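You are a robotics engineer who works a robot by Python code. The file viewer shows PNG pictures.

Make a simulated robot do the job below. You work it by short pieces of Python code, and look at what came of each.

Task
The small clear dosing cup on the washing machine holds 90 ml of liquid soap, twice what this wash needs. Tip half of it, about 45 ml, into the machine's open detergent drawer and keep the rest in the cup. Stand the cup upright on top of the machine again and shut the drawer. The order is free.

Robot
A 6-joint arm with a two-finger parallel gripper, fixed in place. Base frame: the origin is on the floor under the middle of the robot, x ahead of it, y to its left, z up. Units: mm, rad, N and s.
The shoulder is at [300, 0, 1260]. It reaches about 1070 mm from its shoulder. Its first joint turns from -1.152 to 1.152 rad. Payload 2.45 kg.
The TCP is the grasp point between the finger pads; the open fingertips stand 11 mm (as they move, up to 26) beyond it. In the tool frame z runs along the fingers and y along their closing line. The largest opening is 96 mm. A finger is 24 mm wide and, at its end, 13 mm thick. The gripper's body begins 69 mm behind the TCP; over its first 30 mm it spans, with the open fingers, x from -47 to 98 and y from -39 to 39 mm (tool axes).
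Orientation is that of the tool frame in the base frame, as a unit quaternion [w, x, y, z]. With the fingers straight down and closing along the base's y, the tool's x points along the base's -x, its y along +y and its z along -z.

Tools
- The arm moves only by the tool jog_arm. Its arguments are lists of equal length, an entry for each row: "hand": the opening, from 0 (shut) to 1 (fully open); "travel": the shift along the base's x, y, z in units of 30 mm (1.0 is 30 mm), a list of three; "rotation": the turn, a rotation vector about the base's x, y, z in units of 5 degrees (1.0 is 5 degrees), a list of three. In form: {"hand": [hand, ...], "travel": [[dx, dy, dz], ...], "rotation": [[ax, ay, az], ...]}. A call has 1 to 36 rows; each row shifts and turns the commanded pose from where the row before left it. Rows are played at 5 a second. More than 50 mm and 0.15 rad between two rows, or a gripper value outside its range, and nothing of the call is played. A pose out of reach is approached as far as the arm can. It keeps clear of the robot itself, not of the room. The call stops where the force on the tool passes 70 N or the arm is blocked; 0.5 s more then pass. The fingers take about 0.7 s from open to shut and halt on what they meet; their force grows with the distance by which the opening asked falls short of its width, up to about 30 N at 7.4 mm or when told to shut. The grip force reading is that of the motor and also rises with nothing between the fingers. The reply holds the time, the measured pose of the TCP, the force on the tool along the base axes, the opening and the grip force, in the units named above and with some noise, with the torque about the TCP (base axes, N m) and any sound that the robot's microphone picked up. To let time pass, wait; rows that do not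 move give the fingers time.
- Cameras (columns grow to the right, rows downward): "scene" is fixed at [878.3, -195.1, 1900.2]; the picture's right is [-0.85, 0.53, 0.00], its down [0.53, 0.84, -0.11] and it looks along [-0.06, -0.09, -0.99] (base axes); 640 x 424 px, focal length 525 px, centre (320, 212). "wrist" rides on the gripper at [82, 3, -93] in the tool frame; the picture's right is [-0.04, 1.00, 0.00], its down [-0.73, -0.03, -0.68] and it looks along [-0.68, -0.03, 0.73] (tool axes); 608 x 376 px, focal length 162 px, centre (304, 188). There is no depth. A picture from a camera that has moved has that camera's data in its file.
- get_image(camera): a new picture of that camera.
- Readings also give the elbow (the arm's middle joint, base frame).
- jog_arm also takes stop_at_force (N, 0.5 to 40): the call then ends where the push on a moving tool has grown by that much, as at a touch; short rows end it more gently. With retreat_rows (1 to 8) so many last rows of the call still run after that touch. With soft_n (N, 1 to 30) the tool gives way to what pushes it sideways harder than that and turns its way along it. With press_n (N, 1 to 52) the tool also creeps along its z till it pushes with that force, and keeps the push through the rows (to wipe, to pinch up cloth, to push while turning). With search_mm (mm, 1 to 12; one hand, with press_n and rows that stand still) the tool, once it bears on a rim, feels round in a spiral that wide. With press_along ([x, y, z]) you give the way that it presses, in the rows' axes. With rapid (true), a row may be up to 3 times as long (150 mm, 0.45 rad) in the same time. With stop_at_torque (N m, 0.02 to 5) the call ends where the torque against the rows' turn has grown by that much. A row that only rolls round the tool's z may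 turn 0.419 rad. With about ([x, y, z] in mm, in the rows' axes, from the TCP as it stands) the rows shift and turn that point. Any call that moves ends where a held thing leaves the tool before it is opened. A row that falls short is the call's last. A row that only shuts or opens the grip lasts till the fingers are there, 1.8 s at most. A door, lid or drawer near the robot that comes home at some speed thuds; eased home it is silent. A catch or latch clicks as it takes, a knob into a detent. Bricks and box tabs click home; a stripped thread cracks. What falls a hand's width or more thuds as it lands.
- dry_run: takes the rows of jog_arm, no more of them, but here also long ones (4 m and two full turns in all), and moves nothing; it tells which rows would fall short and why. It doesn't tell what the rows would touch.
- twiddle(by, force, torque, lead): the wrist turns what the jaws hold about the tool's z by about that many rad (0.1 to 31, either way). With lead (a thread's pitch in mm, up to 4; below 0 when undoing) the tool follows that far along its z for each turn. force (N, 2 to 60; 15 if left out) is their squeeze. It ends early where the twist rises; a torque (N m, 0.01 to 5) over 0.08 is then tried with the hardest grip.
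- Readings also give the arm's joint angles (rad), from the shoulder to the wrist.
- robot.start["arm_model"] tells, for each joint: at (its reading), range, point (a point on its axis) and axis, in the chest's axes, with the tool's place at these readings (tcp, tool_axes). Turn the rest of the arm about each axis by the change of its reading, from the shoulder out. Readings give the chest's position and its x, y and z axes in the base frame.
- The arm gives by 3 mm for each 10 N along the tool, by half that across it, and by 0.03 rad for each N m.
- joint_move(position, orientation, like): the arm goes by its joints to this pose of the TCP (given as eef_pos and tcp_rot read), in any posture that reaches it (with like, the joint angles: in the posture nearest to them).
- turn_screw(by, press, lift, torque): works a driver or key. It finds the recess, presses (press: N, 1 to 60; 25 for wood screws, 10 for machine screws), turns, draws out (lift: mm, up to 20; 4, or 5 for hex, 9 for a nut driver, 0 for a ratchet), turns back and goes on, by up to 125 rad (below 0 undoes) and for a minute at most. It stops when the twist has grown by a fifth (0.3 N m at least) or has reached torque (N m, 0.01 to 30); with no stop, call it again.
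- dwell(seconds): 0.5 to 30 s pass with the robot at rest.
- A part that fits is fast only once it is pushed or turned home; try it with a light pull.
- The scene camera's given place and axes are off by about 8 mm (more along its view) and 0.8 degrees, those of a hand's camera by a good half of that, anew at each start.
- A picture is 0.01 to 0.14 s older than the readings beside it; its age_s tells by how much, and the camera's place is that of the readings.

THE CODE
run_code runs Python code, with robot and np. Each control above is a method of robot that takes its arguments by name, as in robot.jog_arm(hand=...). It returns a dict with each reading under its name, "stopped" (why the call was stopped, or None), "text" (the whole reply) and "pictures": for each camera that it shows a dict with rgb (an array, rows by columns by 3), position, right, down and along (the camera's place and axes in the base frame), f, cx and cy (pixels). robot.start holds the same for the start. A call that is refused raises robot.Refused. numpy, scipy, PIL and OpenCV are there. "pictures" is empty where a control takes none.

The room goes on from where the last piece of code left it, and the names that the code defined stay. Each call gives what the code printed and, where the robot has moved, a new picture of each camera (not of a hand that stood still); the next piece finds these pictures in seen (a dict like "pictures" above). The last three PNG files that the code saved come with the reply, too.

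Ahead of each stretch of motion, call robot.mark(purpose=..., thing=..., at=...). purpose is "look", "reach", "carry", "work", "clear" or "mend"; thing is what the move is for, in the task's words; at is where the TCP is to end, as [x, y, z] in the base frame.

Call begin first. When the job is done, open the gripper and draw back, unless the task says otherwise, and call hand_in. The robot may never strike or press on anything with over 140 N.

Request:
begin()

```text
The code runs in /workdir/runs/start0.
time_s: 0.0
eef_pos: [721.7, -588.8, 886.2]
tcp_rot: [-0.001, 0.0, 1.0, 0.001]
wrist_force: [0.1, -1.2, 0.3]
moment: [0.02, -0.01, 0.02]
width: 95.8
grip_force: 0.1
joint angles: [0.949, 0.799, 0.0, 1.208, 0.0, -2.005, -0.949]
elbow: [502.0, -285.0, 978.3]
chest position: [300.9, -0.1, 1260.6]
chest axes: [[1.0, 0.0, -0.0009], [0.0, 1.0, 0.0004], [0.0009, -0.0004, 1.0]]
at 0 s; pictures: scene, wrist
```

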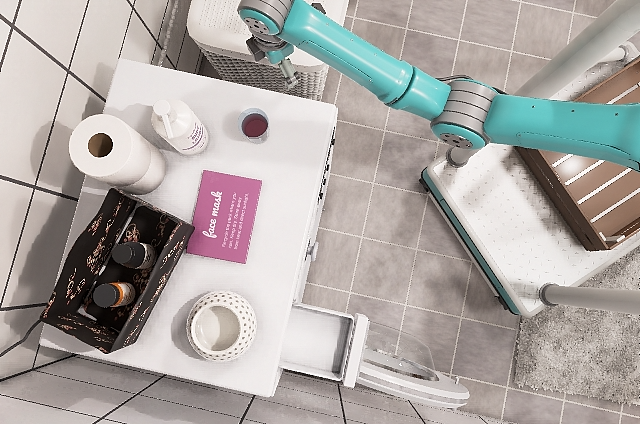

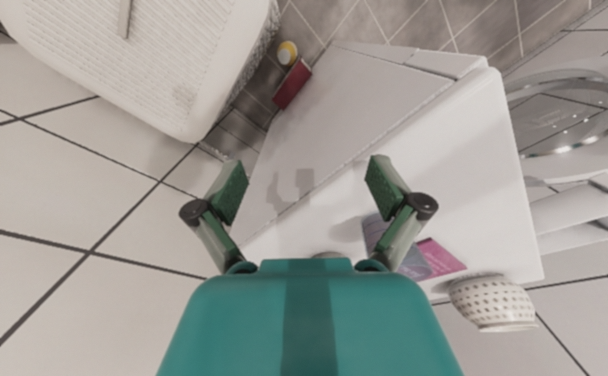

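```python
import json
from PIL import Image
s=robot.start
for k,v in s.items():
    if k!='pictures': print(k,v)
for c,p in s['pictures'].items():
    print(c,{k:v for k,v in p.items() if k!='rgb'})
sc=s['pictures']['scene']
im=Image.fromarray(sc['rgb'])
im.resize((1920,1272),Image.LANCZOS).save('sc.png')
im.crop((215,80,295,160)).resize((960,960),Image.BICUBIC).save('cup.png')
im.crop((250,280,410,410)).resize((1280,1040),Image.BICUBIC).save('drawer.png')
```

```text
stopped None
text time_s: 0.0
eef_pos: [721.7, -588.8, 886.2]
tcp_rot: [-0.001, 0.0, 1.0, 0.001]
wrist_force: [0.1, -1.2, 0.3]
moment: [0.02, -0.01, 0.02]
width: 95.8
grip_force: 0.1
joint angles: [0.949, 0.799, 0.0, 1.208, 0.0, -2.005, -0.949]
elbow: [502.0, -285.0, 978.3]
chest position: [300.9, -0.1, 1260.6]
chest axes: [[1.0, 0.0, -0.0009], [0.0, 1.0, 0.0004], [0.0009, -0.0004, 1.0]]
time_s 0.0
eef_pos [721.7, -588.8, 886.2]
tcp_rot [-0.001, 0.0, 1.0, 0.001]
wrist_force [0.1, -1.2, 0.3]
moment [0.02, -0.01, 0.02]
width 95.8
grip_force 0.1
joint angles [0.949, 0.799, 0.0, 1.208, 0.0, -2.005, -0.949]
elbow [502.0, -285.0, 978.3]
chest position [300.9, -0.1, 1260.6]
chest axes [[1.0, 0.0, -0.0009], [0.0, 1.0, 0.0004], [0.0009, -0.0004, 1.0]]
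arm_model {'at': [0.94998, 0.79849, 0.0, 1.20777, -0.00017, -2.00626, -0.94998], 'range': [[-1.11701, 1.11701], [-1.46608, 2.16421], [0.0, 0.0], [0.03491, 2.56563], [-2.86234, 2.86234], [-2.00713, 2.00713], [-3.00197, 3.00197]], 'point': [[-1.2, 0.6, 99.4], [-1.1, 0.6, -0.6], [54.6, -77.3, -93.8], [201.3, -282.3, -281.6], [278.0, -389.5, -265.4], [419.4, -587.5, -152.0], [419.5, -587.5, -222.0]], 'axis': [[0.0009, -0.0004, -1.0], [-0.8134, -0.5817, -0.0005], [0.0, 0.0, 0.0], [-0.8134, -0.5817, -0.0005], [0.527, -0.7374, 0.4226], [-0.8135, -0.5816, -0.0004], [0.0008, -0.0005, -1.0]], 'slides': [False, False, False, False, False, False, False], 'tcp': [419.6, -587.6, -373.6], 'tool_axes': [[-1.0, 0.0, -0.0008], [0.0, 1.0, -0.0005], [0.0008, -0.0005, -1.0]]}
scene {'position': array([ 878.3, -195.1, 1900.2]), 'right': array([-0.8462,  0.5329,  0.    ]), 'down': array([ 0.5299,  0.8413, -0.1069]), 'along': array([-0.057 , -0.0905, -0.9943]), 'f': 525.0, 'cx': 320.0, 'cy': 212.0, 'age_s': 0.089}
wrist {'position': array([ 638.7, -583.7,  978.9]), 'right': array([0.0384, 0.9993, 0.0015]), 'down': array([ 0.7345, -0.0293,  0.678 ]), 'along': array([ 0.6775, -0.0249, -0.7351]), 'f': 161.5, 'cx': 304.0, 'cy': 188.0, 'age_s': 0.049}
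at 0 s; pictures: sc.png, cup.png, drawer.png
```

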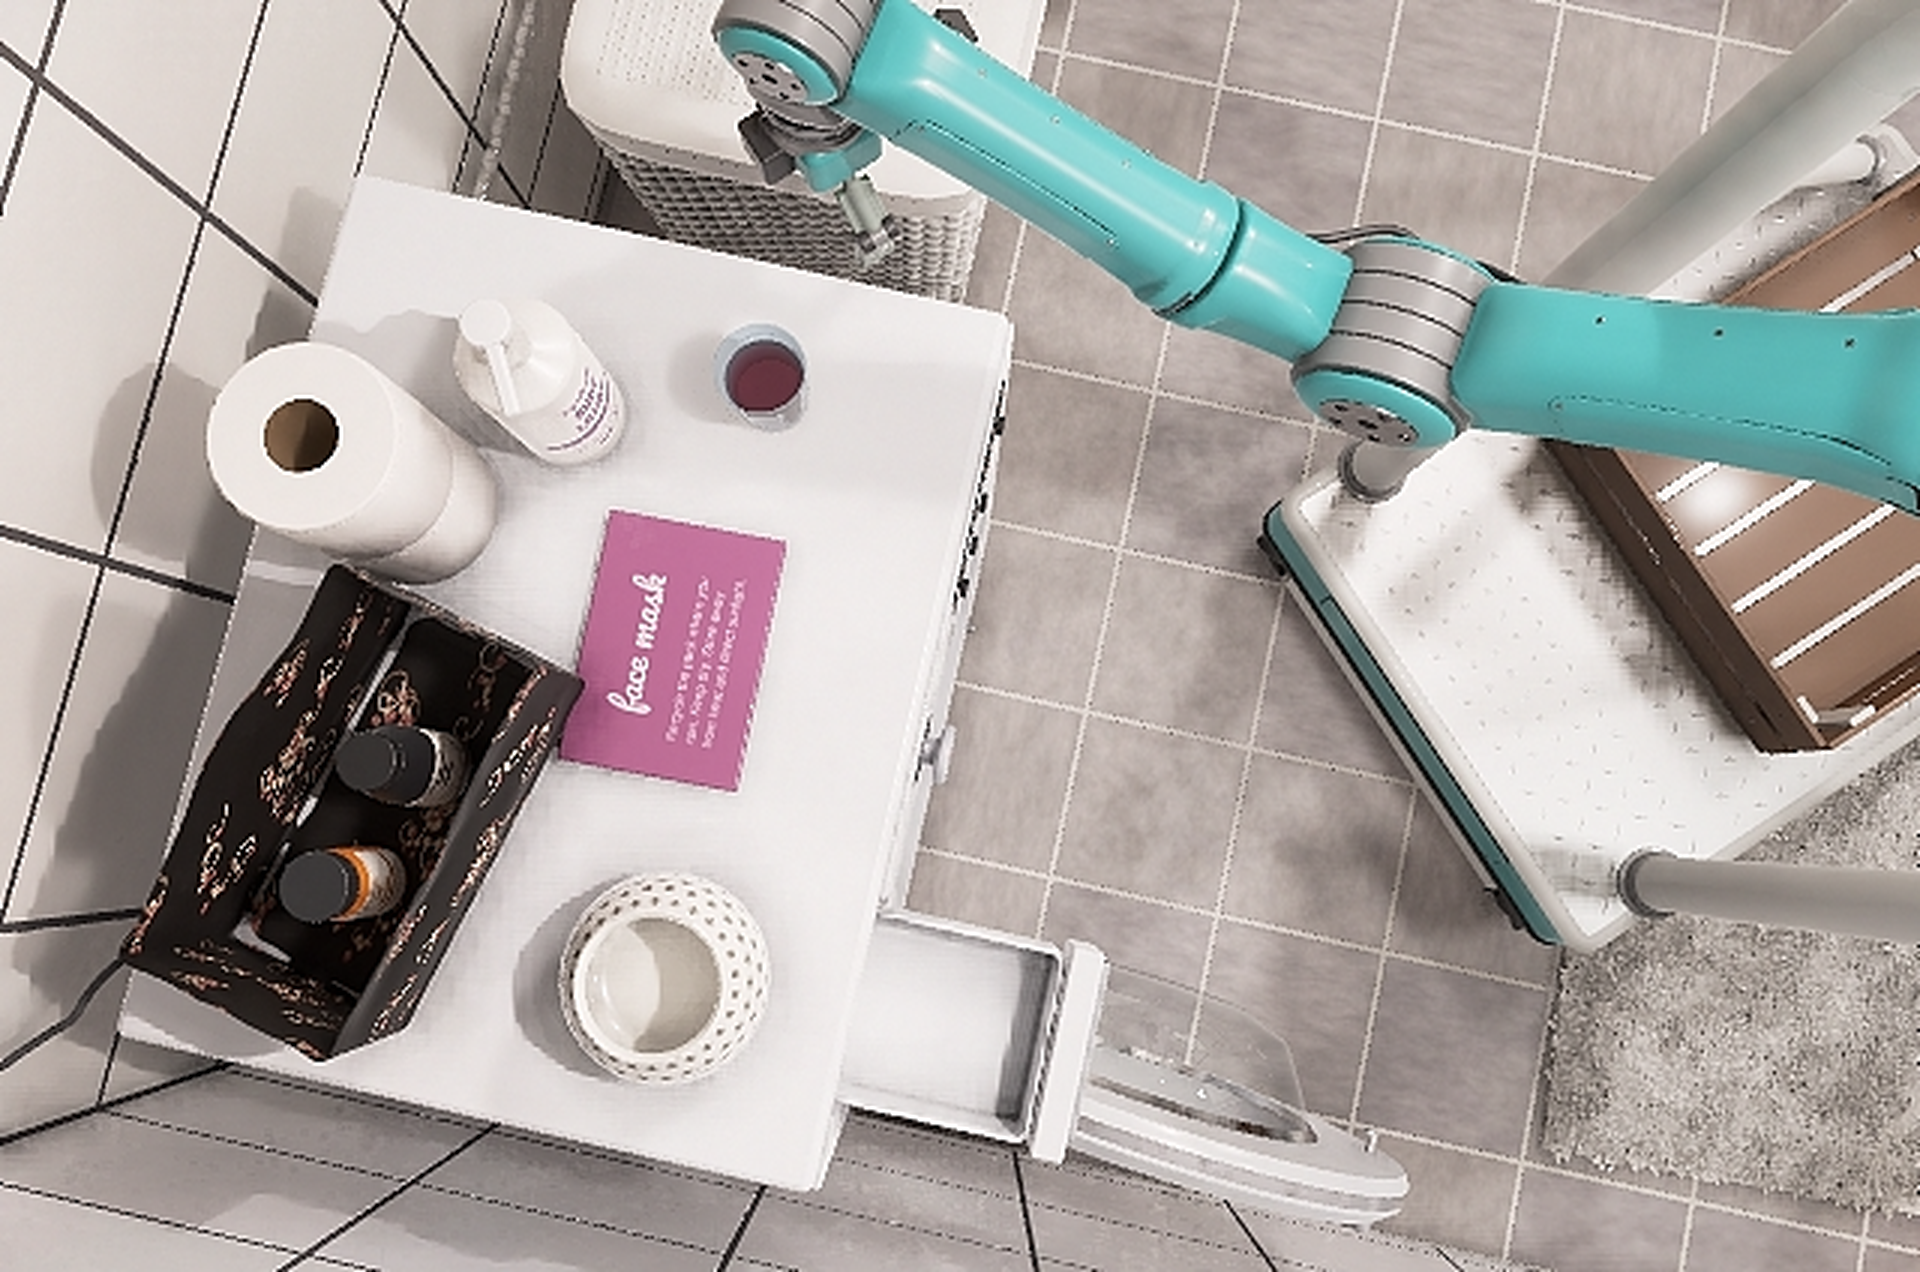

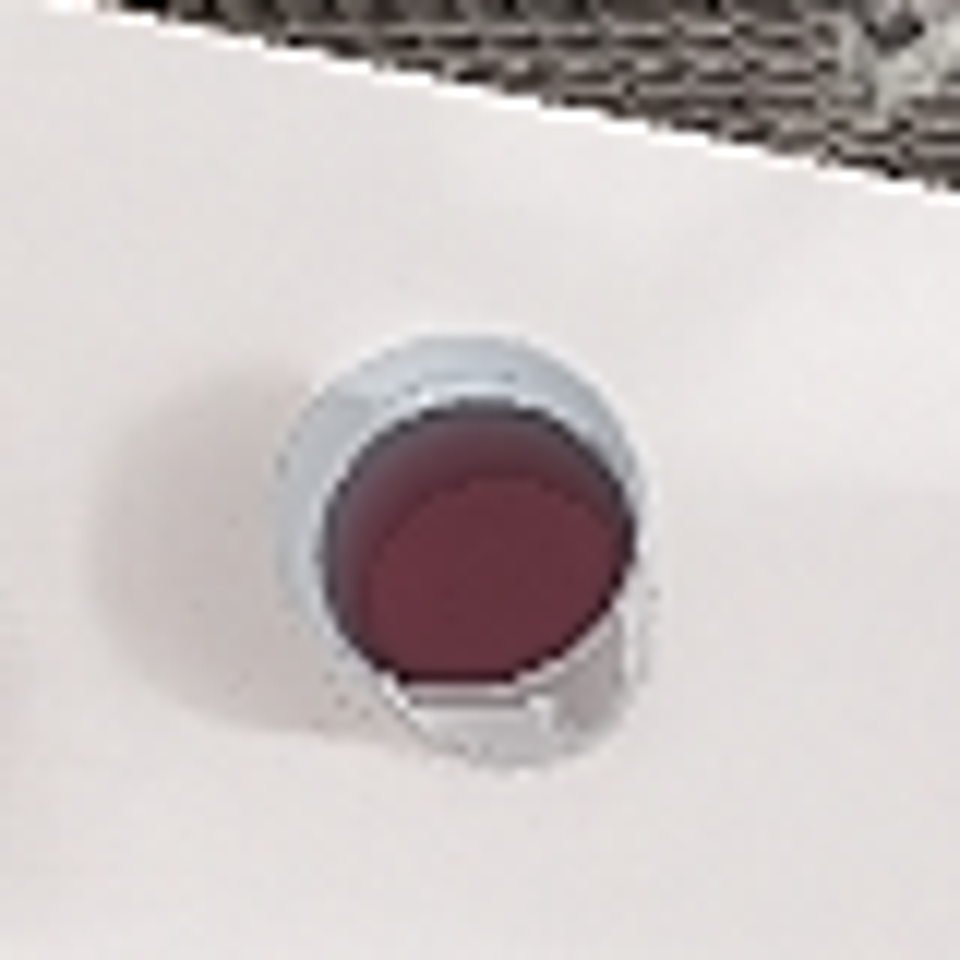

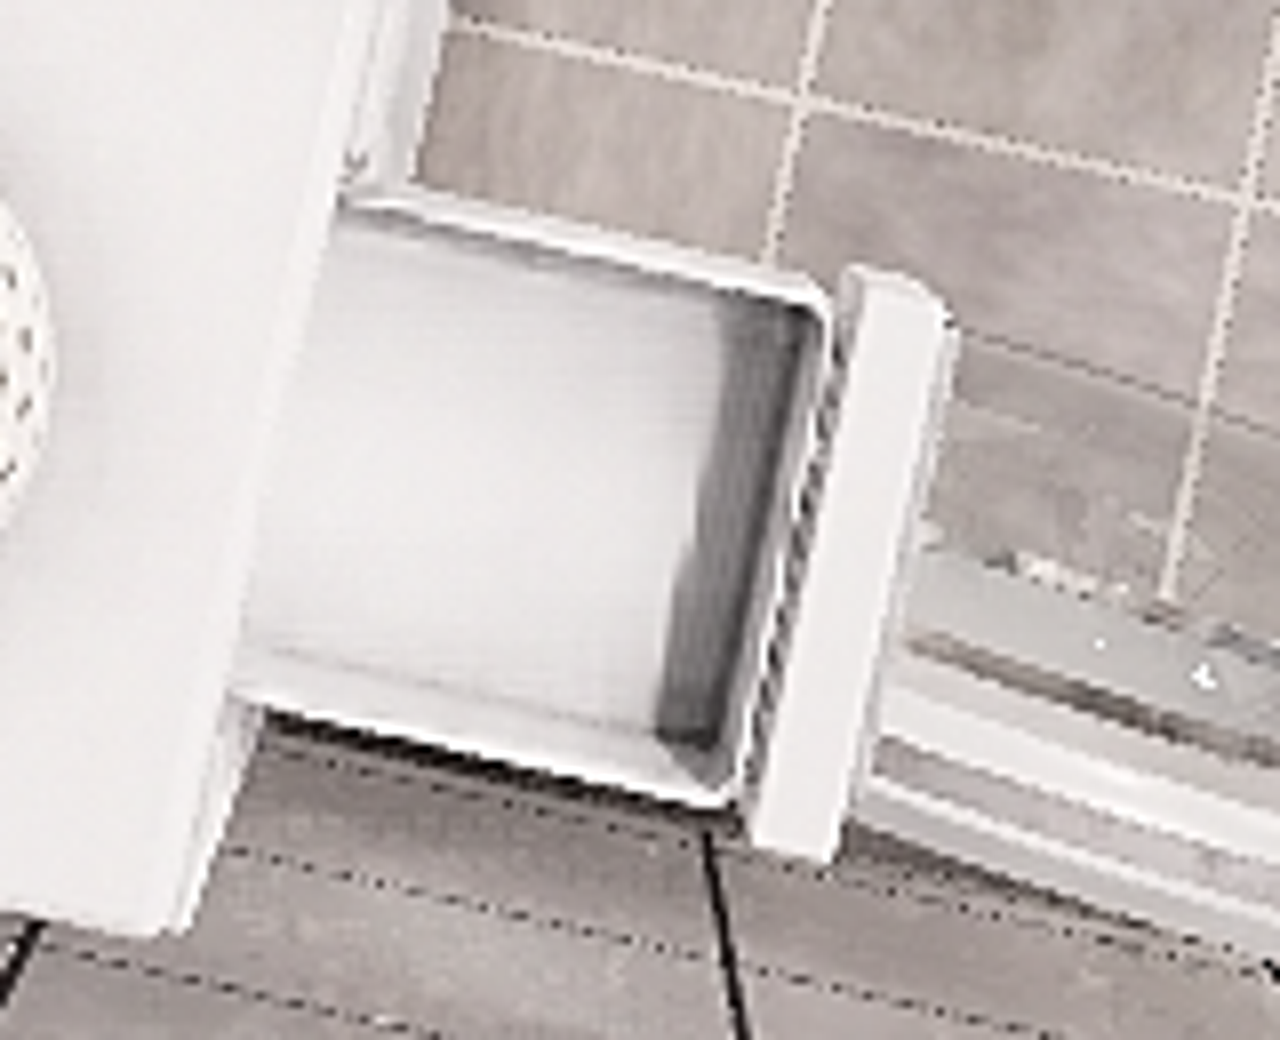

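```python
from scipy.spatial.transform import Rotation as Rot
def ray(p,u,v):
    d=np.array(p['along'])+np.array(p['right'])*(u-p['cx'])/p['f']+np.array(p['down'])*(v-p['cy'])/p['f']
    return np.array(p['position'],float),d/np.linalg.norm(d)
def onz(p,u,v,z):
    o,d=ray(p,u,v); return o+d*(z-o[2])/d[2]
def proj(p,X):
    r=np.array(X,float)-np.array(p['position']); z=r@np.array(p['along'])
    return np.stack([p['cx']+p['f']*(r@np.array(p['right']))/z,p['cy']+p['f']*(r@np.array(p['down']))/z],-1)
def tri(obs):
    A=np.zeros((3,3));b=np.zeros(3)
    for p,u,v in obs:
        o,d=ray(p,u,v);M=np.eye(3)-np.outer(d,d);A+=M;b+=M@o
    X=np.linalg.solve(A,b)
    return X,[np.linalg.norm(np.cross(X-ray(p,u,v)[0],ray(p,u,v)[1])) for p,u,v in obs]
wr0=s['pictures']['wrist'];sc0=sc
Image.fromarray(wr0['rgb']).resize((1824,1128),Image.BICUBIC).save('wr.png')
Image.fromarray(wr0['rgb']).crop((330,190,570,350)).resize((1680,1120),Image.BICUBIC).save('wr2.png')
np.set_printoptions(precision=1,suppress=True)
for z in (800,850,900):
  print(z)
  for n,(u,v) in dict(fr=(337,106),fl=(271,397),br=(120,59),bl=(39,344),cupb=(256.5,132.5),cuptop=(253.5,123),d1=(292,305),d2=(352,318),d3=(341,381),d4=(279,367)).items():
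    print(' ',n,onz(sc,u,v,z))
```

```text
800
  fr [ 661.8 -470.1  800. ]
  fl [1100.8  -28.6  800. ]
  br [1005.  -810.4  800. ]
  bl [1448.4 -372.   800. ]
  cupb [ 839.1 -512.7  800. ]
  cuptop [ 833.6 -533.9  800. ]
  d1 [ 967.3 -162.4  800. ]
  d2 [876.6 -74.  800. ]
  d3 [963.6  20.5 800. ]
  d4 [1055.8  -70.4  800. ]
850
  fr [ 671.7 -457.6  850. ]
  fl [1090.7  -36.1  850. ]
  br [ 999.3 -782.5  850. ]
  bl [1422.5 -364.   850. ]
  cupb [ 840.8 -498.3  850. ]
  cuptop [ 835.6 -518.5  850. ]
  d1 [ 963.3 -163.9  850. ]
  d2 [876.7 -79.5 850. ]
  d3 [959.7  10.7 850. ]
  d4 [1047.8  -76.1  850. ]
900
  fr [ 681.5 -445.1  900. ]
  fl [1080.6  -43.7  900. ]
  br [ 993.5 -754.5  900. ]
  bl [1396.6 -355.9  900. ]
  cupb [ 842.6 -483.8  900. ]
  cuptop [ 837.7 -503.1  900. ]
  d1 [ 959.2 -165.4  900. ]
  d2 [876.7 -85.  900. ]
  d3 [955.8   0.9 900. ]
  d4 [1039.7  -81.7  900. ]
at 0 s; pictures: wr.png, wr2.png
```

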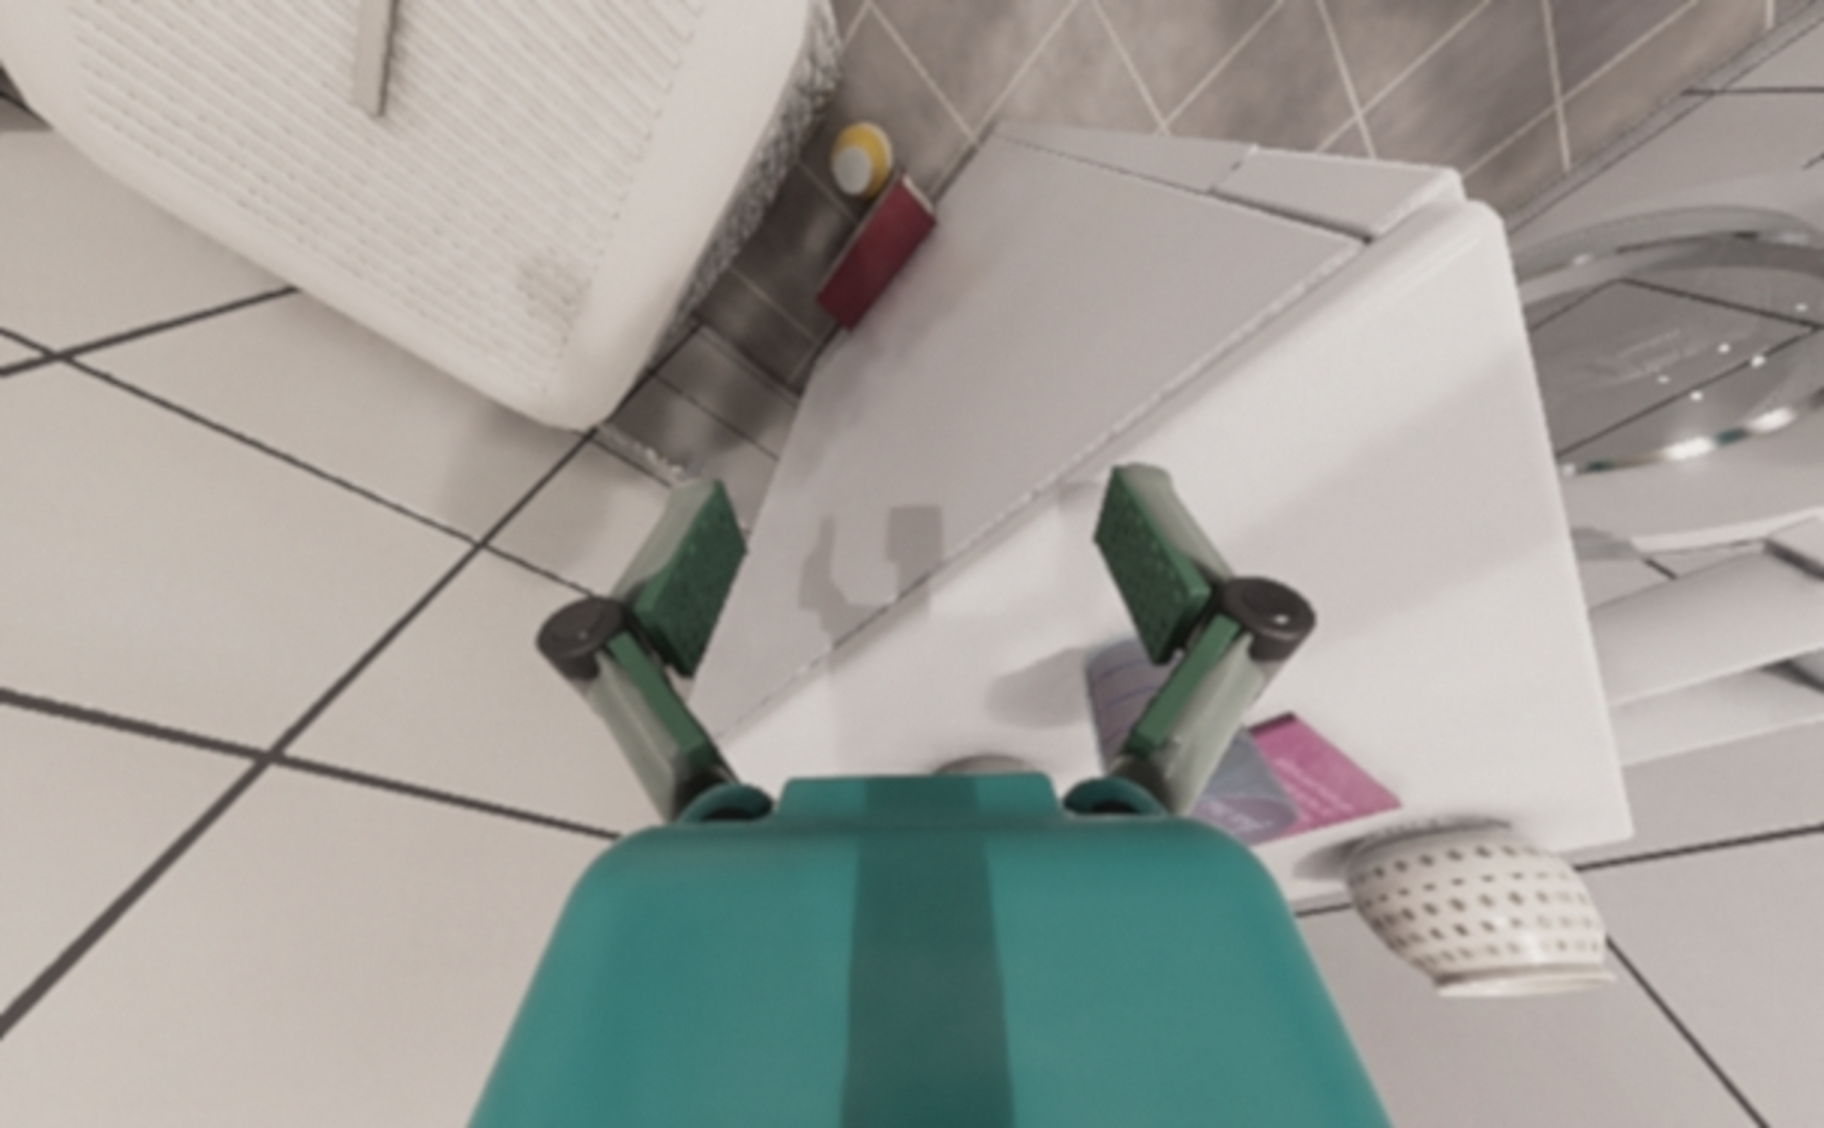

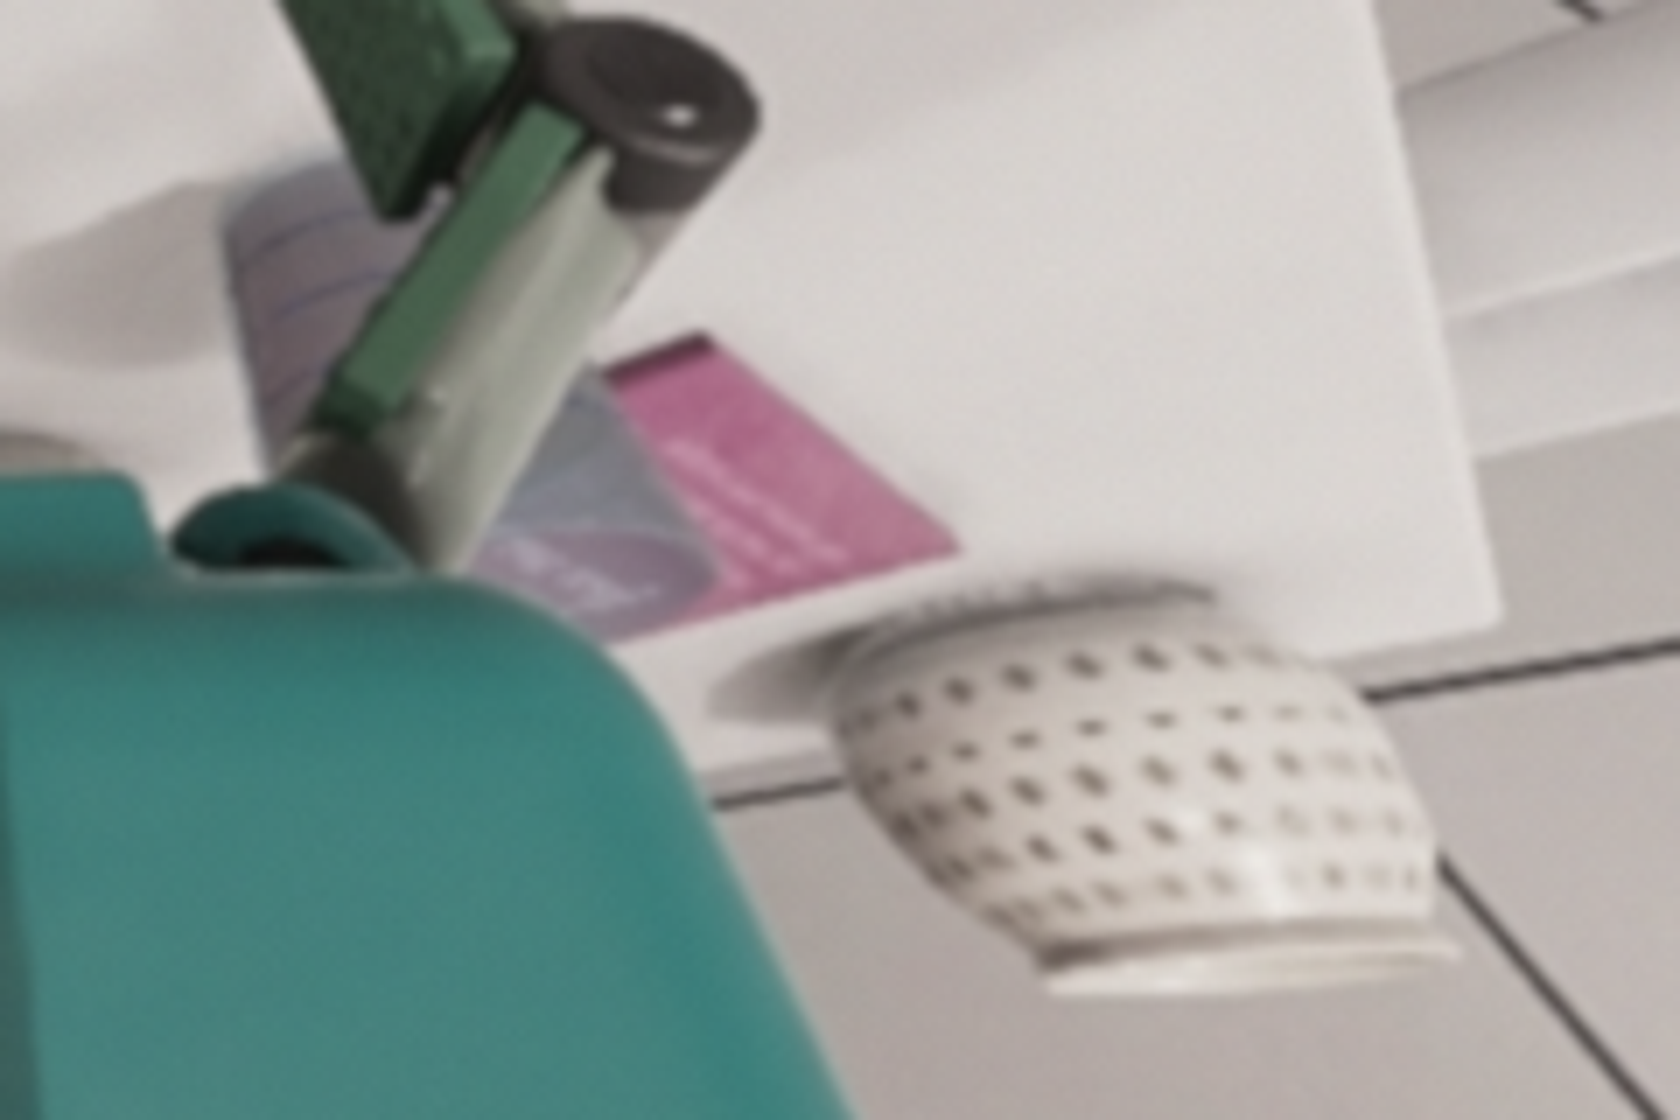

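```python
print(tri([(sc0,262,180.3),(wr0,431,239.3)]))
print(tri([(sc0,246,263.7),(wr0,467.1,268.6)]))
print(tri([(sc0,271,396.7),(wr0,544.6,278.6)]))
print(tri([(sc0,334,105.3),(wr0,499,72)]))
# bowl top rim centre
print(tri([(sc0,650/3,985/3),(wr0,330+1250/7,190+968/7)]))
print('drawer',tri([(sc0,250+825/8,280+300/8),(wr0,1765/3,545/3)]))
Image.fromarray(wr0['rgb']).crop((500,120,608,300)).resize((864,1440),Image.BICUBIC).save('wr2.png')
for i in range(3):
    g=robot.get_image(camera='scene')
print(g.keys())
```

```text
(array([ 878.1, -402. ,  850.9]), [np.float64(7.51625396133709), np.float64(7.516253961336958)])
(array([ 992.6, -276.2,  852.5]), [np.float64(7.12868714500824), np.float64(7.128687145008525)])
(array([1085.8,  -31.3,  843.8]), [np.float64(7.350192796965294), np.float64(7.350192796965168)])
(array([ 667.6, -460. ,  850. ]), [np.float64(8.699589047009596), np.float64(8.699589047009562)])
(array([1087.2, -196.7,  933.6]), [np.float64(9.489806256953917), np.float64(9.489806256953544)])
drawer (array([864.4, -63.8, 749.2]), [np.float64(10.323810819082825), np.float64(10.323810819082736)])
dict_keys(['stopped', 'text', 'taken', 'pictures'])
at 0 s; pictures: wr2.png
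```

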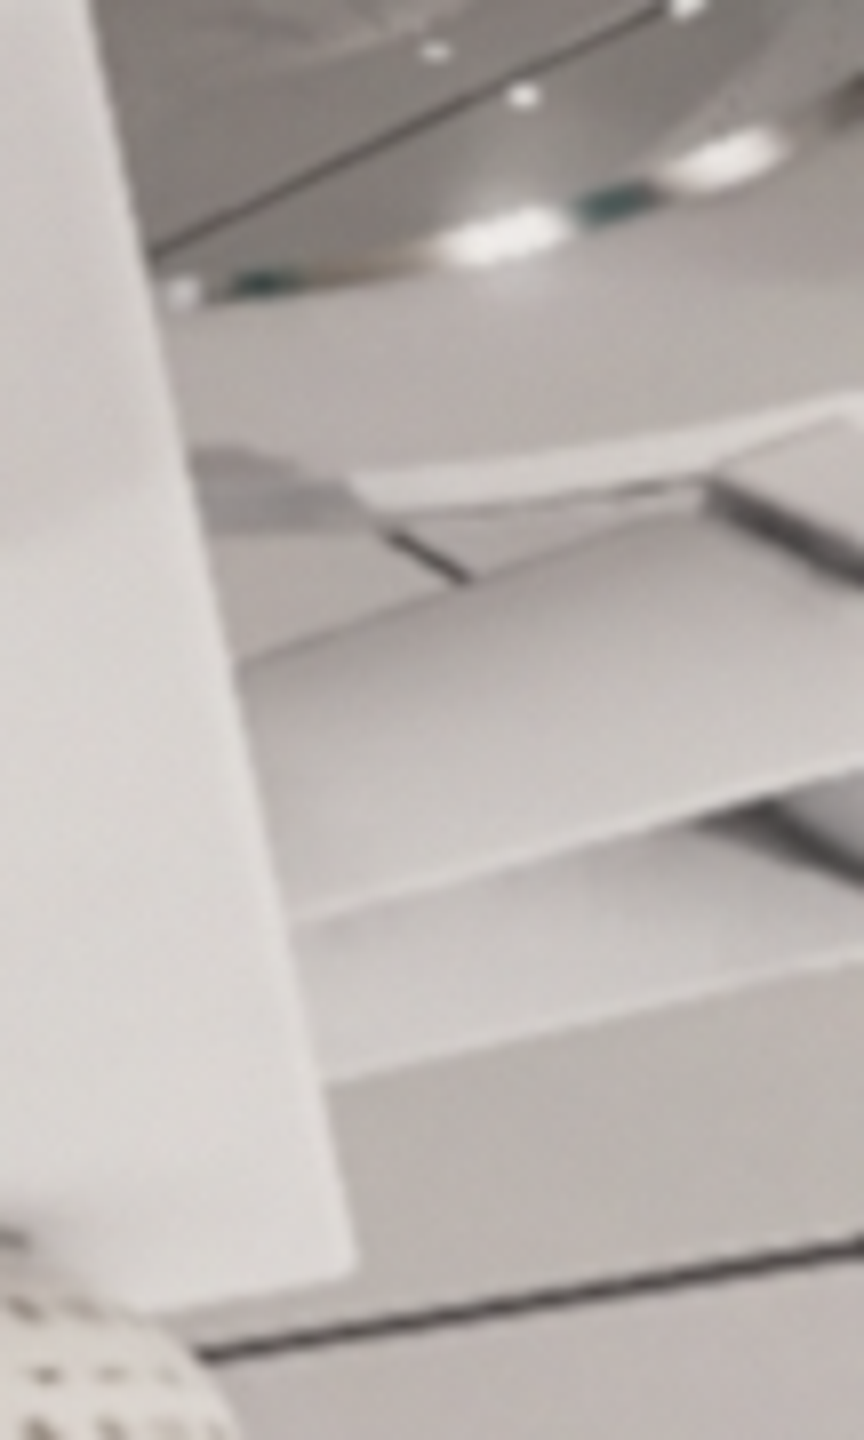

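```python
def q2R(q): return Rot.from_quat([q[1],q[2],q[3],q[0]]).as_matrix()
def R2q(R):
    q=Rot.from_matrix(R).as_quat(); return [q[3],q[0],q[1],q[2]]
R0=q2R(s['tcp_rot']);P0=np.array(s['eef_pos'])
wt=dict(position=R0.T@(wr0['position']-P0),right=R0.T@wr0['right'],down=R0.T@wr0['down'],along=R0.T@wr0['along'],f=wr0['f'],cx=304,cy=188)
np.set_printoptions(precision=3,suppress=True)
print(wt)
def onpl(p,u,v,n,c):
    o,d=ray(p,u,v);n=np.array(n,float);return o+d*(c-o@n)/(d@n)
np.set_printoptions(precision=1,suppress=True)
for n,(u,v,sg) in dict(Ltip_near=(720,482,-1),Ltip_far=(746,548,-1),Lbase_far=(692,672,-1),Lbase_near=(650,612,-1),Rtip_near=(1115,468,1),Rtip_far=(1095,540,1),Rbase_far=(1155,660,1),Rbase_near=(1195,600,1)).items():
    print(n,onpl(wt,u/3,v/3,[0,1,0],48*sg))
for n,(u,v) in dict(Lkn=(580,625),Rkn=(1270,607),Llink0=(618,640),Llink1=(705,745),Rlink0=(1225,622),Rlink1=(1135,738),palmL=(790,780),palmR=(1048,773)).items():
    print(n,onpl(wt,u/3,v/3,[1,0,0],12))
Image.fromarray(wr0['rgb']).crop((165,140,455,290)).resize((1740,900),Image.BICUBIC).save('wr2.png')
# floor/wall line in wrist picture
for u,v in [(1510,228),(1690,92),(1820,2)]:
    X=onz(wr0,u/3,v/3,0);print('wall base',X,(X[0]+X[1])*.7071)
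for n,X in dict(fl=(1088,-33),fr=(669,-459),dc=(960,-78)).items(): print(n,(X[0]+X[1])*.7071,(X[1]-X[0])*.7071)
acc=np.mean([robot.get_image(camera='scene')['pictures']['scene']['rgb'].astype(float) for i in range(8)],0)
scA=acc
Image.fromarray(acc.astype(np.uint8)).crop((230,0,350,110)).resize((1200,1100),Image.BICUBIC).save('hand.png')
print(proj(sc0,P0+R0@np.array([0,48,11])),proj(sc0,P0+R0@np.array([0,-48,11])),proj(sc0,wr0['position']))
```

```text
{'position': array([ 83.185,   5.285, -92.523]), 'right': array([-0.038,  0.999,  0.   ]), 'down': array([-0.733, -0.028, -0.68 ]), 'along': array([-0.679, -0.026,  0.734]), 'f': 161.5, 'cx': 304, 'cy': 188}
Ltip_near [ 14.3 -48.   15.7]
Ltip_far [ -9.8 -48.   17. ]
Lbase_far [ -7.2 -48.  -28.8]
Lbase_near [ 14.8 -48.  -30.2]
Rtip_near [24.2 48.   0.7]
Rtip_far [ 3.5 48.   0.5]
Rbase_far [  6.4  48.  -38. ]
Rbase_near [ 25.   48.  -39.9]
Lkn [ 12.  -63.  -30.6]
Rkn [ 12.   70.7 -30.4]
Llink0 [ 12.  -53.6 -34.6]
Llink1 [ 12.  -30.  -56.1]
Rlink0 [ 12.   60.7 -33.8]
Rlink1 [ 12.   36.7 -56.2]
palmL [ 12.  -15.5 -61.7]
palmR [ 12.   22.4 -61.3]
wall base [814.  415.8   0. ] 869.6275310332267
wall base [655.3 546.3  -0. ] 849.6694609358731
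wall base [572.6 629.3   0. ] 849.8446063119826
fl 745.9905 -792.6591
fr 148.49099999999999 -797.6088
dc 623.6622 -733.9698
[294.4  81. ] [269.5  42.4] [317.6  18.6]
at 0 s; pictures: wr2.png, hand.png
```

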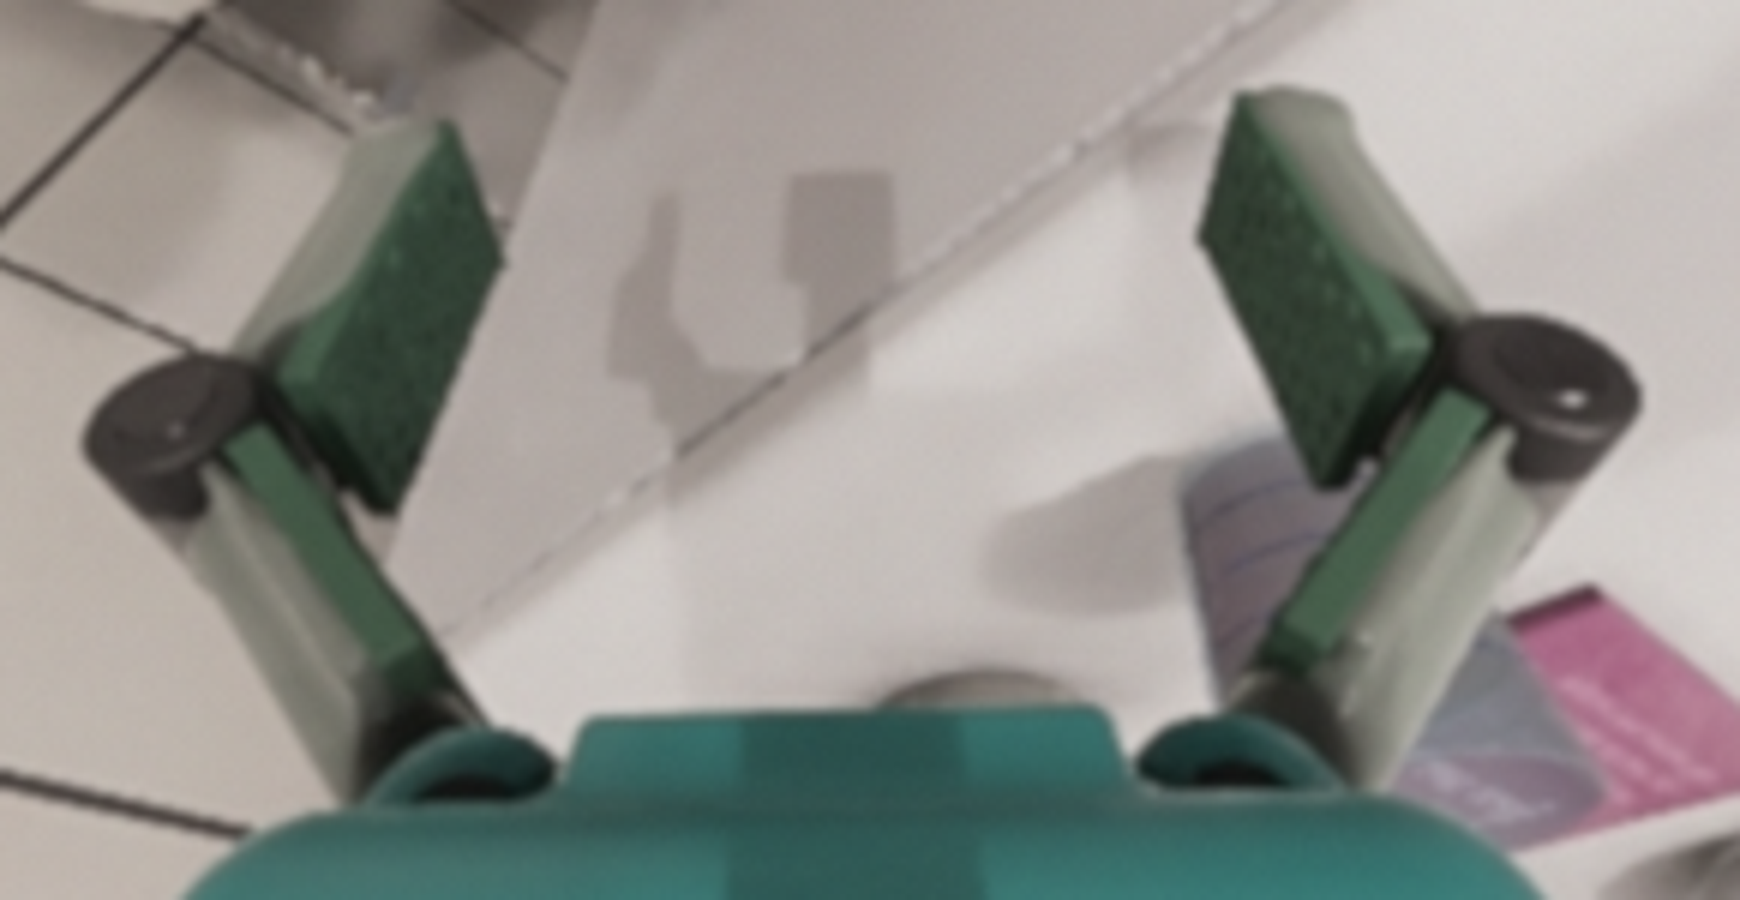

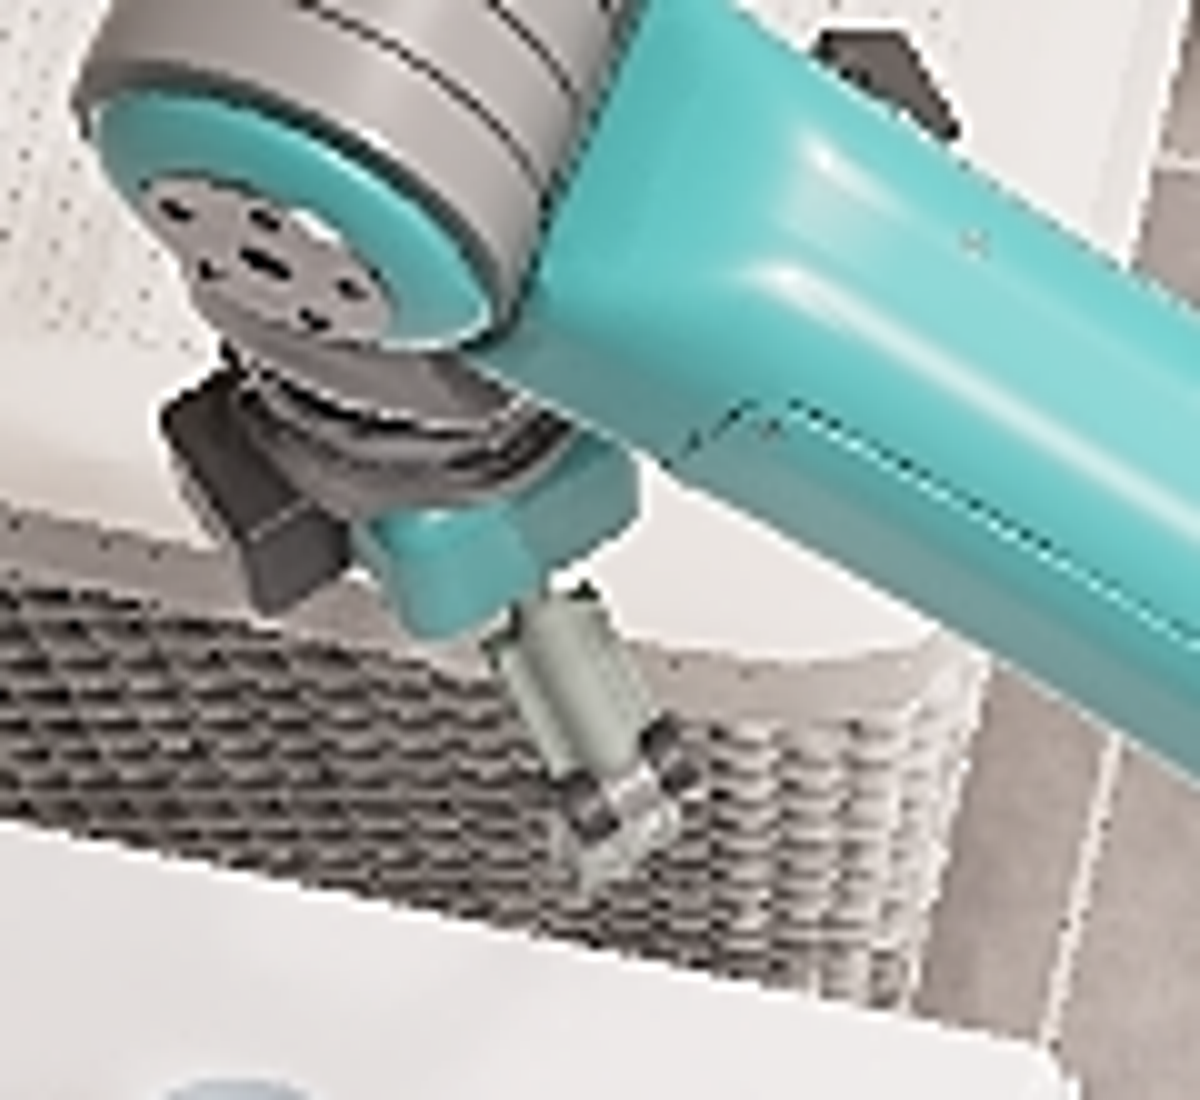

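```python
from scipy.optimize import least_squares
am=s['arm_model'];CH=np.array([300,0,1260.])
def fk(q):
    R=np.eye(3);t=np.zeros(3);pts=[]
    for i in range(7):
        p=np.array(am['point'][i]);a=np.array(am['axis'][i])
        pts.append(R@p+t+CH)
        if np.linalg.norm(a)<.5: continue
        Ri=Rot.from_rotvec(a/np.linalg.norm(a)*(q[i]-am['at'][i])).as_matrix()
        t=R@(p-Ri@p)+t;R=R@Ri
    return R@np.array(am['tcp'])+t+CH+[1,0,0],R@np.array(am['tool_axes']).T,pts
def ik(P,R,q0):
    def f(x):
        q=np.insert(x,2,0);p,r,_=fk(q)
        return np.r_[(p-P)/200,Rot.from_matrix(r@R.T).as_rotvec()]
    x=least_squares(f,np.delete(q0,2)).x;return np.insert(x,2,0)
def ori(az,pit,roll=0):
    a,p=np.radians([az,pit])
    z=np.array([np.cos(a)*np.cos(p),np.sin(a)*np.cos(p),-np.sin(p)])
    x=np.array([np.cos(a)*np.sin(p),np.sin(a)*np.sin(p),np.cos(p)])
    return np.c_[x,np.cross(z,x),z]@Rot.from_euler('z',roll,degrees=True).as_matrix()
def rows(poses,P,R,hand):
    tr=[];ro=[]
    for p,r in poses:
        tr.append(((p-P)/30).tolist());ro.append((Rot.from_matrix(r@R.T).as_rotvec()/np.radians(5)).tolist());P,R=p,r
    h=[float(hand)]*len(tr) if np.isscalar(hand) else [float(x) for x in hand]
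    return dict(hand=h,travel=tr,rotation=ro)
def ss(t): t=np.clip(t,0,1);return t*t*(3-2*t)
def bez(pts,t):
    pts=[np.array(p,float) for p in pts]
    while len(pts)>1: pts=[a+(b-a)*t for a,b in zip(pts,pts[1:])]
    return pts[0]
np.set_printoptions(precision=2,suppress=True)
print(ori(-60,90,120),R0)
for z in (980,1000,1030):
    print([ (onz(sc0,u+4.5,v+1.2,z)-P0).round() for u,v in [(246,41),(255,54),(256.5,61),(265,56)]])
cupxy=np.array([834,-491.])
Rg=ori(-60,21);G=np.r_[cupxy,892];PG=G-75*Rg[:,2]
N=26;path=[]
for i in range(1,N+1):
    t=ss(i/N)
    path.append((bez([P0,[700,-540,960],[735,-370,975],PG],t),ori(-60,90-69*t,120*(1-t))))
q=np.array(s['joint angles'])
hp=np.array([[x,y,z] for x in(-17,17) for y in(-76,76) for z in(-40,-20)]+[[x,y,12] for x in(-12,12) for y in(-61,-48,48,61)]+[[x,y,z] for x in(-47,98) for y in(-39,39) for z in(-69,-99)]+[[-75,y,z] for y in(-40,40) for z in(-105,-150)])
for p,r in path:
    q=ik(p,r,q);H=p+hp@r.T
    dc=np.hypot(np.maximum(np.linalg.norm(H[:,:2]-cupxy,axis=1)-30,0),np.maximum(H[:,2]-925,0)).min()
    print(p.round(),q,'minz',H[:,2].min().round(),'cup',dc.round(),'elbow',fk(q)[2][3].round())
qg=ik(G,Rg,q);print('grasp',qg)
for az in(-45,-30):
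  for pit,P in((21,[920,-30,890]),(66,[928,-38,880]),(86,[928,-38,875])):
    qg=ik(np.array(P,float),ori(az,pit),qg);print(az,pit,qg,fk(qg)[2][3])
r1=rows(path,P0,R0,1)
print(robot.dry_run(**r1)['text'])
```

```text
[[-1. -0.  0.]
 [-0.  1. -0.]
 [-0. -0. -1.]] [[-1.  0. -0.]
 [-0.  1.  0.]
 [ 0.  0. -1.]]
[array([ 45., -22.,  94.]), array([44.,  8., 94.]), array([49., 21., 94.]), array([31., 21., 94.])]
[array([ 47., -13., 114.]), array([ 46.,  17., 114.]), array([ 51.,  29., 114.]), array([ 33.,  29., 114.])]
[array([ 51.,   1., 144.]), array([ 50.,  29., 144.]), array([ 54.,  41., 144.]), array([ 37.,  41., 144.])]
[ 721. -588.  887.] [ 0.95  0.8   0.    1.21 -0.   -2.   -0.96] minz 875.0 cup 65.0 elbow [ 502. -282.  979.]
[ 721. -586.  890.] [ 0.95  0.79  0.    1.24 -0.   -2.01 -0.98] minz 877.0 cup 66.0 elbow [ 500. -280.  975.]
[ 720. -583.  894.] [ 0.95  0.77  0.    1.28 -0.01 -2.01 -1.03] minz 879.0 cup 67.0 elbow [ 498. -275.  969.]
[ 718. -578.  900.] [ 0.94  0.75  0.    1.34 -0.01 -2.01 -1.08] minz 883.0 cup 70.0 elbow [ 495. -269.  962.]
[ 717. -572.  906.] [ 0.94  0.72  0.    1.4  -0.01 -2.01 -1.15] minz 887.0 cup 74.0 elbow [ 492. -262.  953.]
[ 716. -563.  913.] [ 0.93  0.69  0.    1.48 -0.02 -2.01 -1.22] minz 891.0 cup 79.0 elbow [ 488. -252.  943.]
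[ 715. -553.  920.] [ 0.92  0.66  0.    1.56 -0.03 -2.   -1.31] minz 895.0 cup 87.0 elbow [ 484. -242.  932.]
[ 715. -541.  927.] [ 0.9   0.62  0.    1.64 -0.04 -1.99 -1.4 ] minz 899.0 cup 93.0 elbow [ 480. -230.  921.]
[ 716. -528.  934.] [ 0.89  0.58  0.    1.72 -0.06 -1.97 -1.5 ] minz 902.0 cup 79.0 elbow [ 476. -216.  910.]
[ 718. -514.  940.] [ 0.86  0.54  0.    1.79 -0.08 -1.95 -1.6 ] minz 904.0 cup 66.0 elbow [ 471. -201.  899.]
[ 720. -498.  945.] [ 0.84  0.5   0.    1.87 -0.1  -1.91 -1.7 ] minz 906.0 cup 55.0 elbow [ 466. -186.  889.]
[ 724. -483.  949.] [ 0.81  0.46  0.    1.93 -0.13 -1.87 -1.81] minz 907.0 cup 48.0 elbow [ 460. -169.  879.]
[ 728. -469.  951.] [ 0.78  0.42  0.    1.99 -0.16 -1.82 -1.91] minz 908.0 cup 46.0 elbow [ 454. -152.  869.]
[ 733. -455.  953.] [ 0.74  0.37  0.    2.03 -0.19 -1.76 -2.01] minz 908.0 cup 47.0 elbow [ 447. -136.  860.]
[ 739. -443.  953.] [ 0.71  0.33  0.    2.07 -0.23 -1.69 -2.11] minz 909.0 cup 50.0 elbow [ 439. -120.  852.]
[ 746. -433.  952.] [ 0.68  0.3   0.    2.09 -0.26 -1.61 -2.2 ] minz 909.0 cup 53.0 elbow [ 431. -106.  846.]
[ 753. -426.  949.] [ 0.65  0.26  0.    2.1  -0.3  -1.53 -2.29] minz 908.0 cup 56.0 elbow [423. -93. 840.]
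[ 760. -421.  946.] [ 0.62  0.23  0.    2.1  -0.34 -1.45 -2.36] minz 908.0 cup 56.0 elbow [415. -83. 836.]
[ 768. -418.  942.] [ 0.6   0.21  0.    2.09 -0.38 -1.37 -2.43] minz 908.0 cup 55.0 elbow [408. -75. 832.]
[ 775. -418.  938.] [ 0.59  0.19  0.    2.07 -0.41 -1.29 -2.49] minz 907.0 cup 54.0 elbow [403. -69. 830.]
[ 781. -419.  933.] [ 0.58  0.18  0.    2.05 -0.44 -1.22 -2.55] minz 906.0 cup 51.0 elbow [399. -64. 828.]
[ 787. -422.  929.] [ 0.57  0.17  0.    2.02 -0.47 -1.16 -2.59] minz 902.0 cup 49.0 elbow [396. -62. 827.]
[ 792. -425.  925.] [ 0.57  0.16  0.    2.   -0.49 -1.1  -2.62] minz 895.0 cup 46.0 elbow [394. -60. 827.]
[ 796. -428.  922.] [ 0.57  0.16  0.    1.98 -0.51 -1.06 -2.64] minz 891.0 cup 44.0 elbow [393. -59. 826.]
[ 798. -430.  920.] [ 0.57  0.16  0.    1.97 -0.52 -1.04 -2.66] minz 888.0 cup 43.0 elbow [393. -59. 826.]
[ 799. -430.  919.] [ 0.57  0.16  0.    1.96 -0.53 -1.03 -2.66] minz 886.0 cup 43.0 elbow [393. -59. 826.]
grasp [ 0.63  0.27  0.    1.74 -0.51 -0.9  -2.65]
-45 21 [-0.24  0.17  0.    1.87 -0.98 -1.3  -2.23] [412.58  28.08 827.81]
-45 66 [-0.04  0.44  0.    1.79 -0.32 -1.92 -2.47] [525.73  10.52 874.18]
-45 86 [ 0.04  0.56  0.    1.62 -0.06 -2.13 -2.43] [569.34 -11.67 903.52]
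-30 21 [-0.16  0.09  0.    1.98 -0.73 -1.09 -2.46] [377.35  13.29 819.36]
-30 66 [-0.01  0.41  0.    1.83 -0.22 -1.87 -2.71] [515.01   2.96 867.95]
-30 86 [ 0.05  0.55  0.    1.63 -0.04 -2.12 -2.69] [567.65 -13.04 902.29]
every row is in reach
at 0 s; pictures: scene, wrist
```

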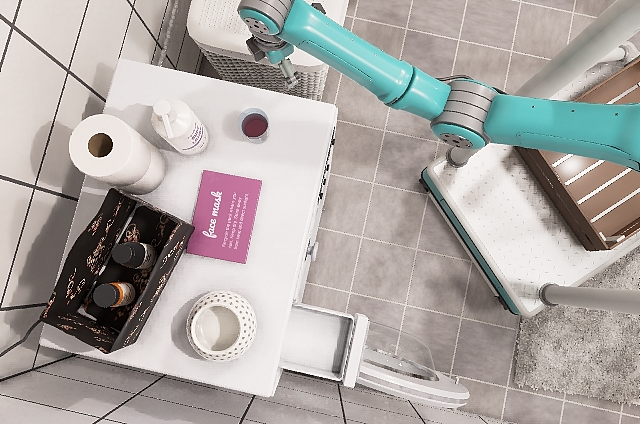

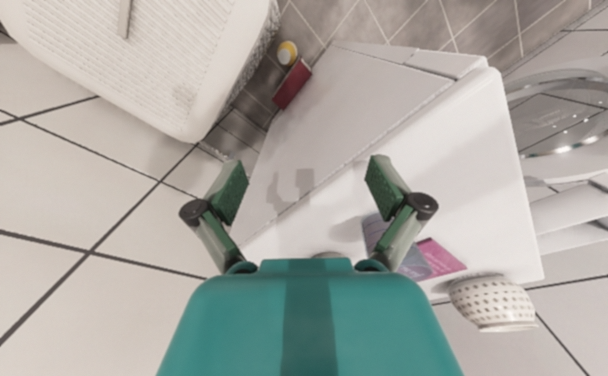

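```python
Rg=ori(-60,20);PG=G-75*Rg[:,2]
path=[]
for i in range(1,N+1):
    t=ss(i/N)
    path.append((bez([P0,[700,-540,960],[735,-370,975],PG],t),ori(-60,90-70*t**.85,120*(1-t))))
Pc,Rc=P0.copy(),R0.copy()
def go(path,hand,**kw):
    global Pc,Rc,last
    r=robot.jog_arm(**rows(path,Pc,Rc,hand),**kw);last=r
    Pc,Rc=path[-1][0].copy(),path[-1][1].copy()
    print(r['text']);print('err',np.array(r['eef_pos'])-Pc,np.degrees(Rot.from_matrix(q2R(r['tcp_rot'])@Rc.T).as_rotvec()))
    return r
def avg(cam,n=6):
    ps=[robot.get_image(camera=cam)['pictures'][cam] for i in range(n)]
    p=dict(ps[-1]);p['rgb']=np.mean([x['rgb'].astype(float) for x in ps],0)
    for k in('position','right','down','along'): p[k]=np.mean([x[k] for x in ps],0)
    return p
def crop(p,box,k,name=None):
    im=Image.fromarray(np.clip(p['rgb'],0,255).astype(np.uint8)).crop(box).resize(((box[2]-box[0])*k,(box[3]-box[1])*k),Image.BICUBIC)
    if name: im.save(name)
    return im
wrA=avg('wrist');scA=avg('scene',10)
robot.mark(purpose='reach',thing='dosing cup',at=PG.tolist())
r=go(path,1)
wr1=avg('wrist');sc1=avg('scene')
crop(wr1,(0,0,608,376),3,'wr.png');crop(wr1,(244,60,374,220),8,'wr2.png');crop(sc1,(200,70,400,270),6,'sc.png')
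```

```text
time_s: 6.2
eef_pos: [797.0, -429.3, 918.5]
tcp_rot: [0.283, 0.712, -0.409, 0.495]
wrist_force: [-0.2, -0.5, 0.1]
moment: [0.01, 0.01, 0.01]
width: 95.8
grip_force: 0.0
joint angles: [0.567, 0.147, 0.0, 1.97, -0.532, -1.011, -2.66]
elbow: [387.1, -59.0, 825.1]
joints allow a turn about the tool's z of: [5.585, -0.349]
chest position: [300.9, 0.3, 1260.7]
chest axes: [[1.0, 0.0, -0.0009], [0.0, 1.0, 0.0001], [0.0009, -0.0001, 1.0]]
err [-1.76  0.67  0.85] [0.44 0.13 0.33]
at 6 s; pictures: scene, wrist, wr.png, wr2.png, sc.png
```

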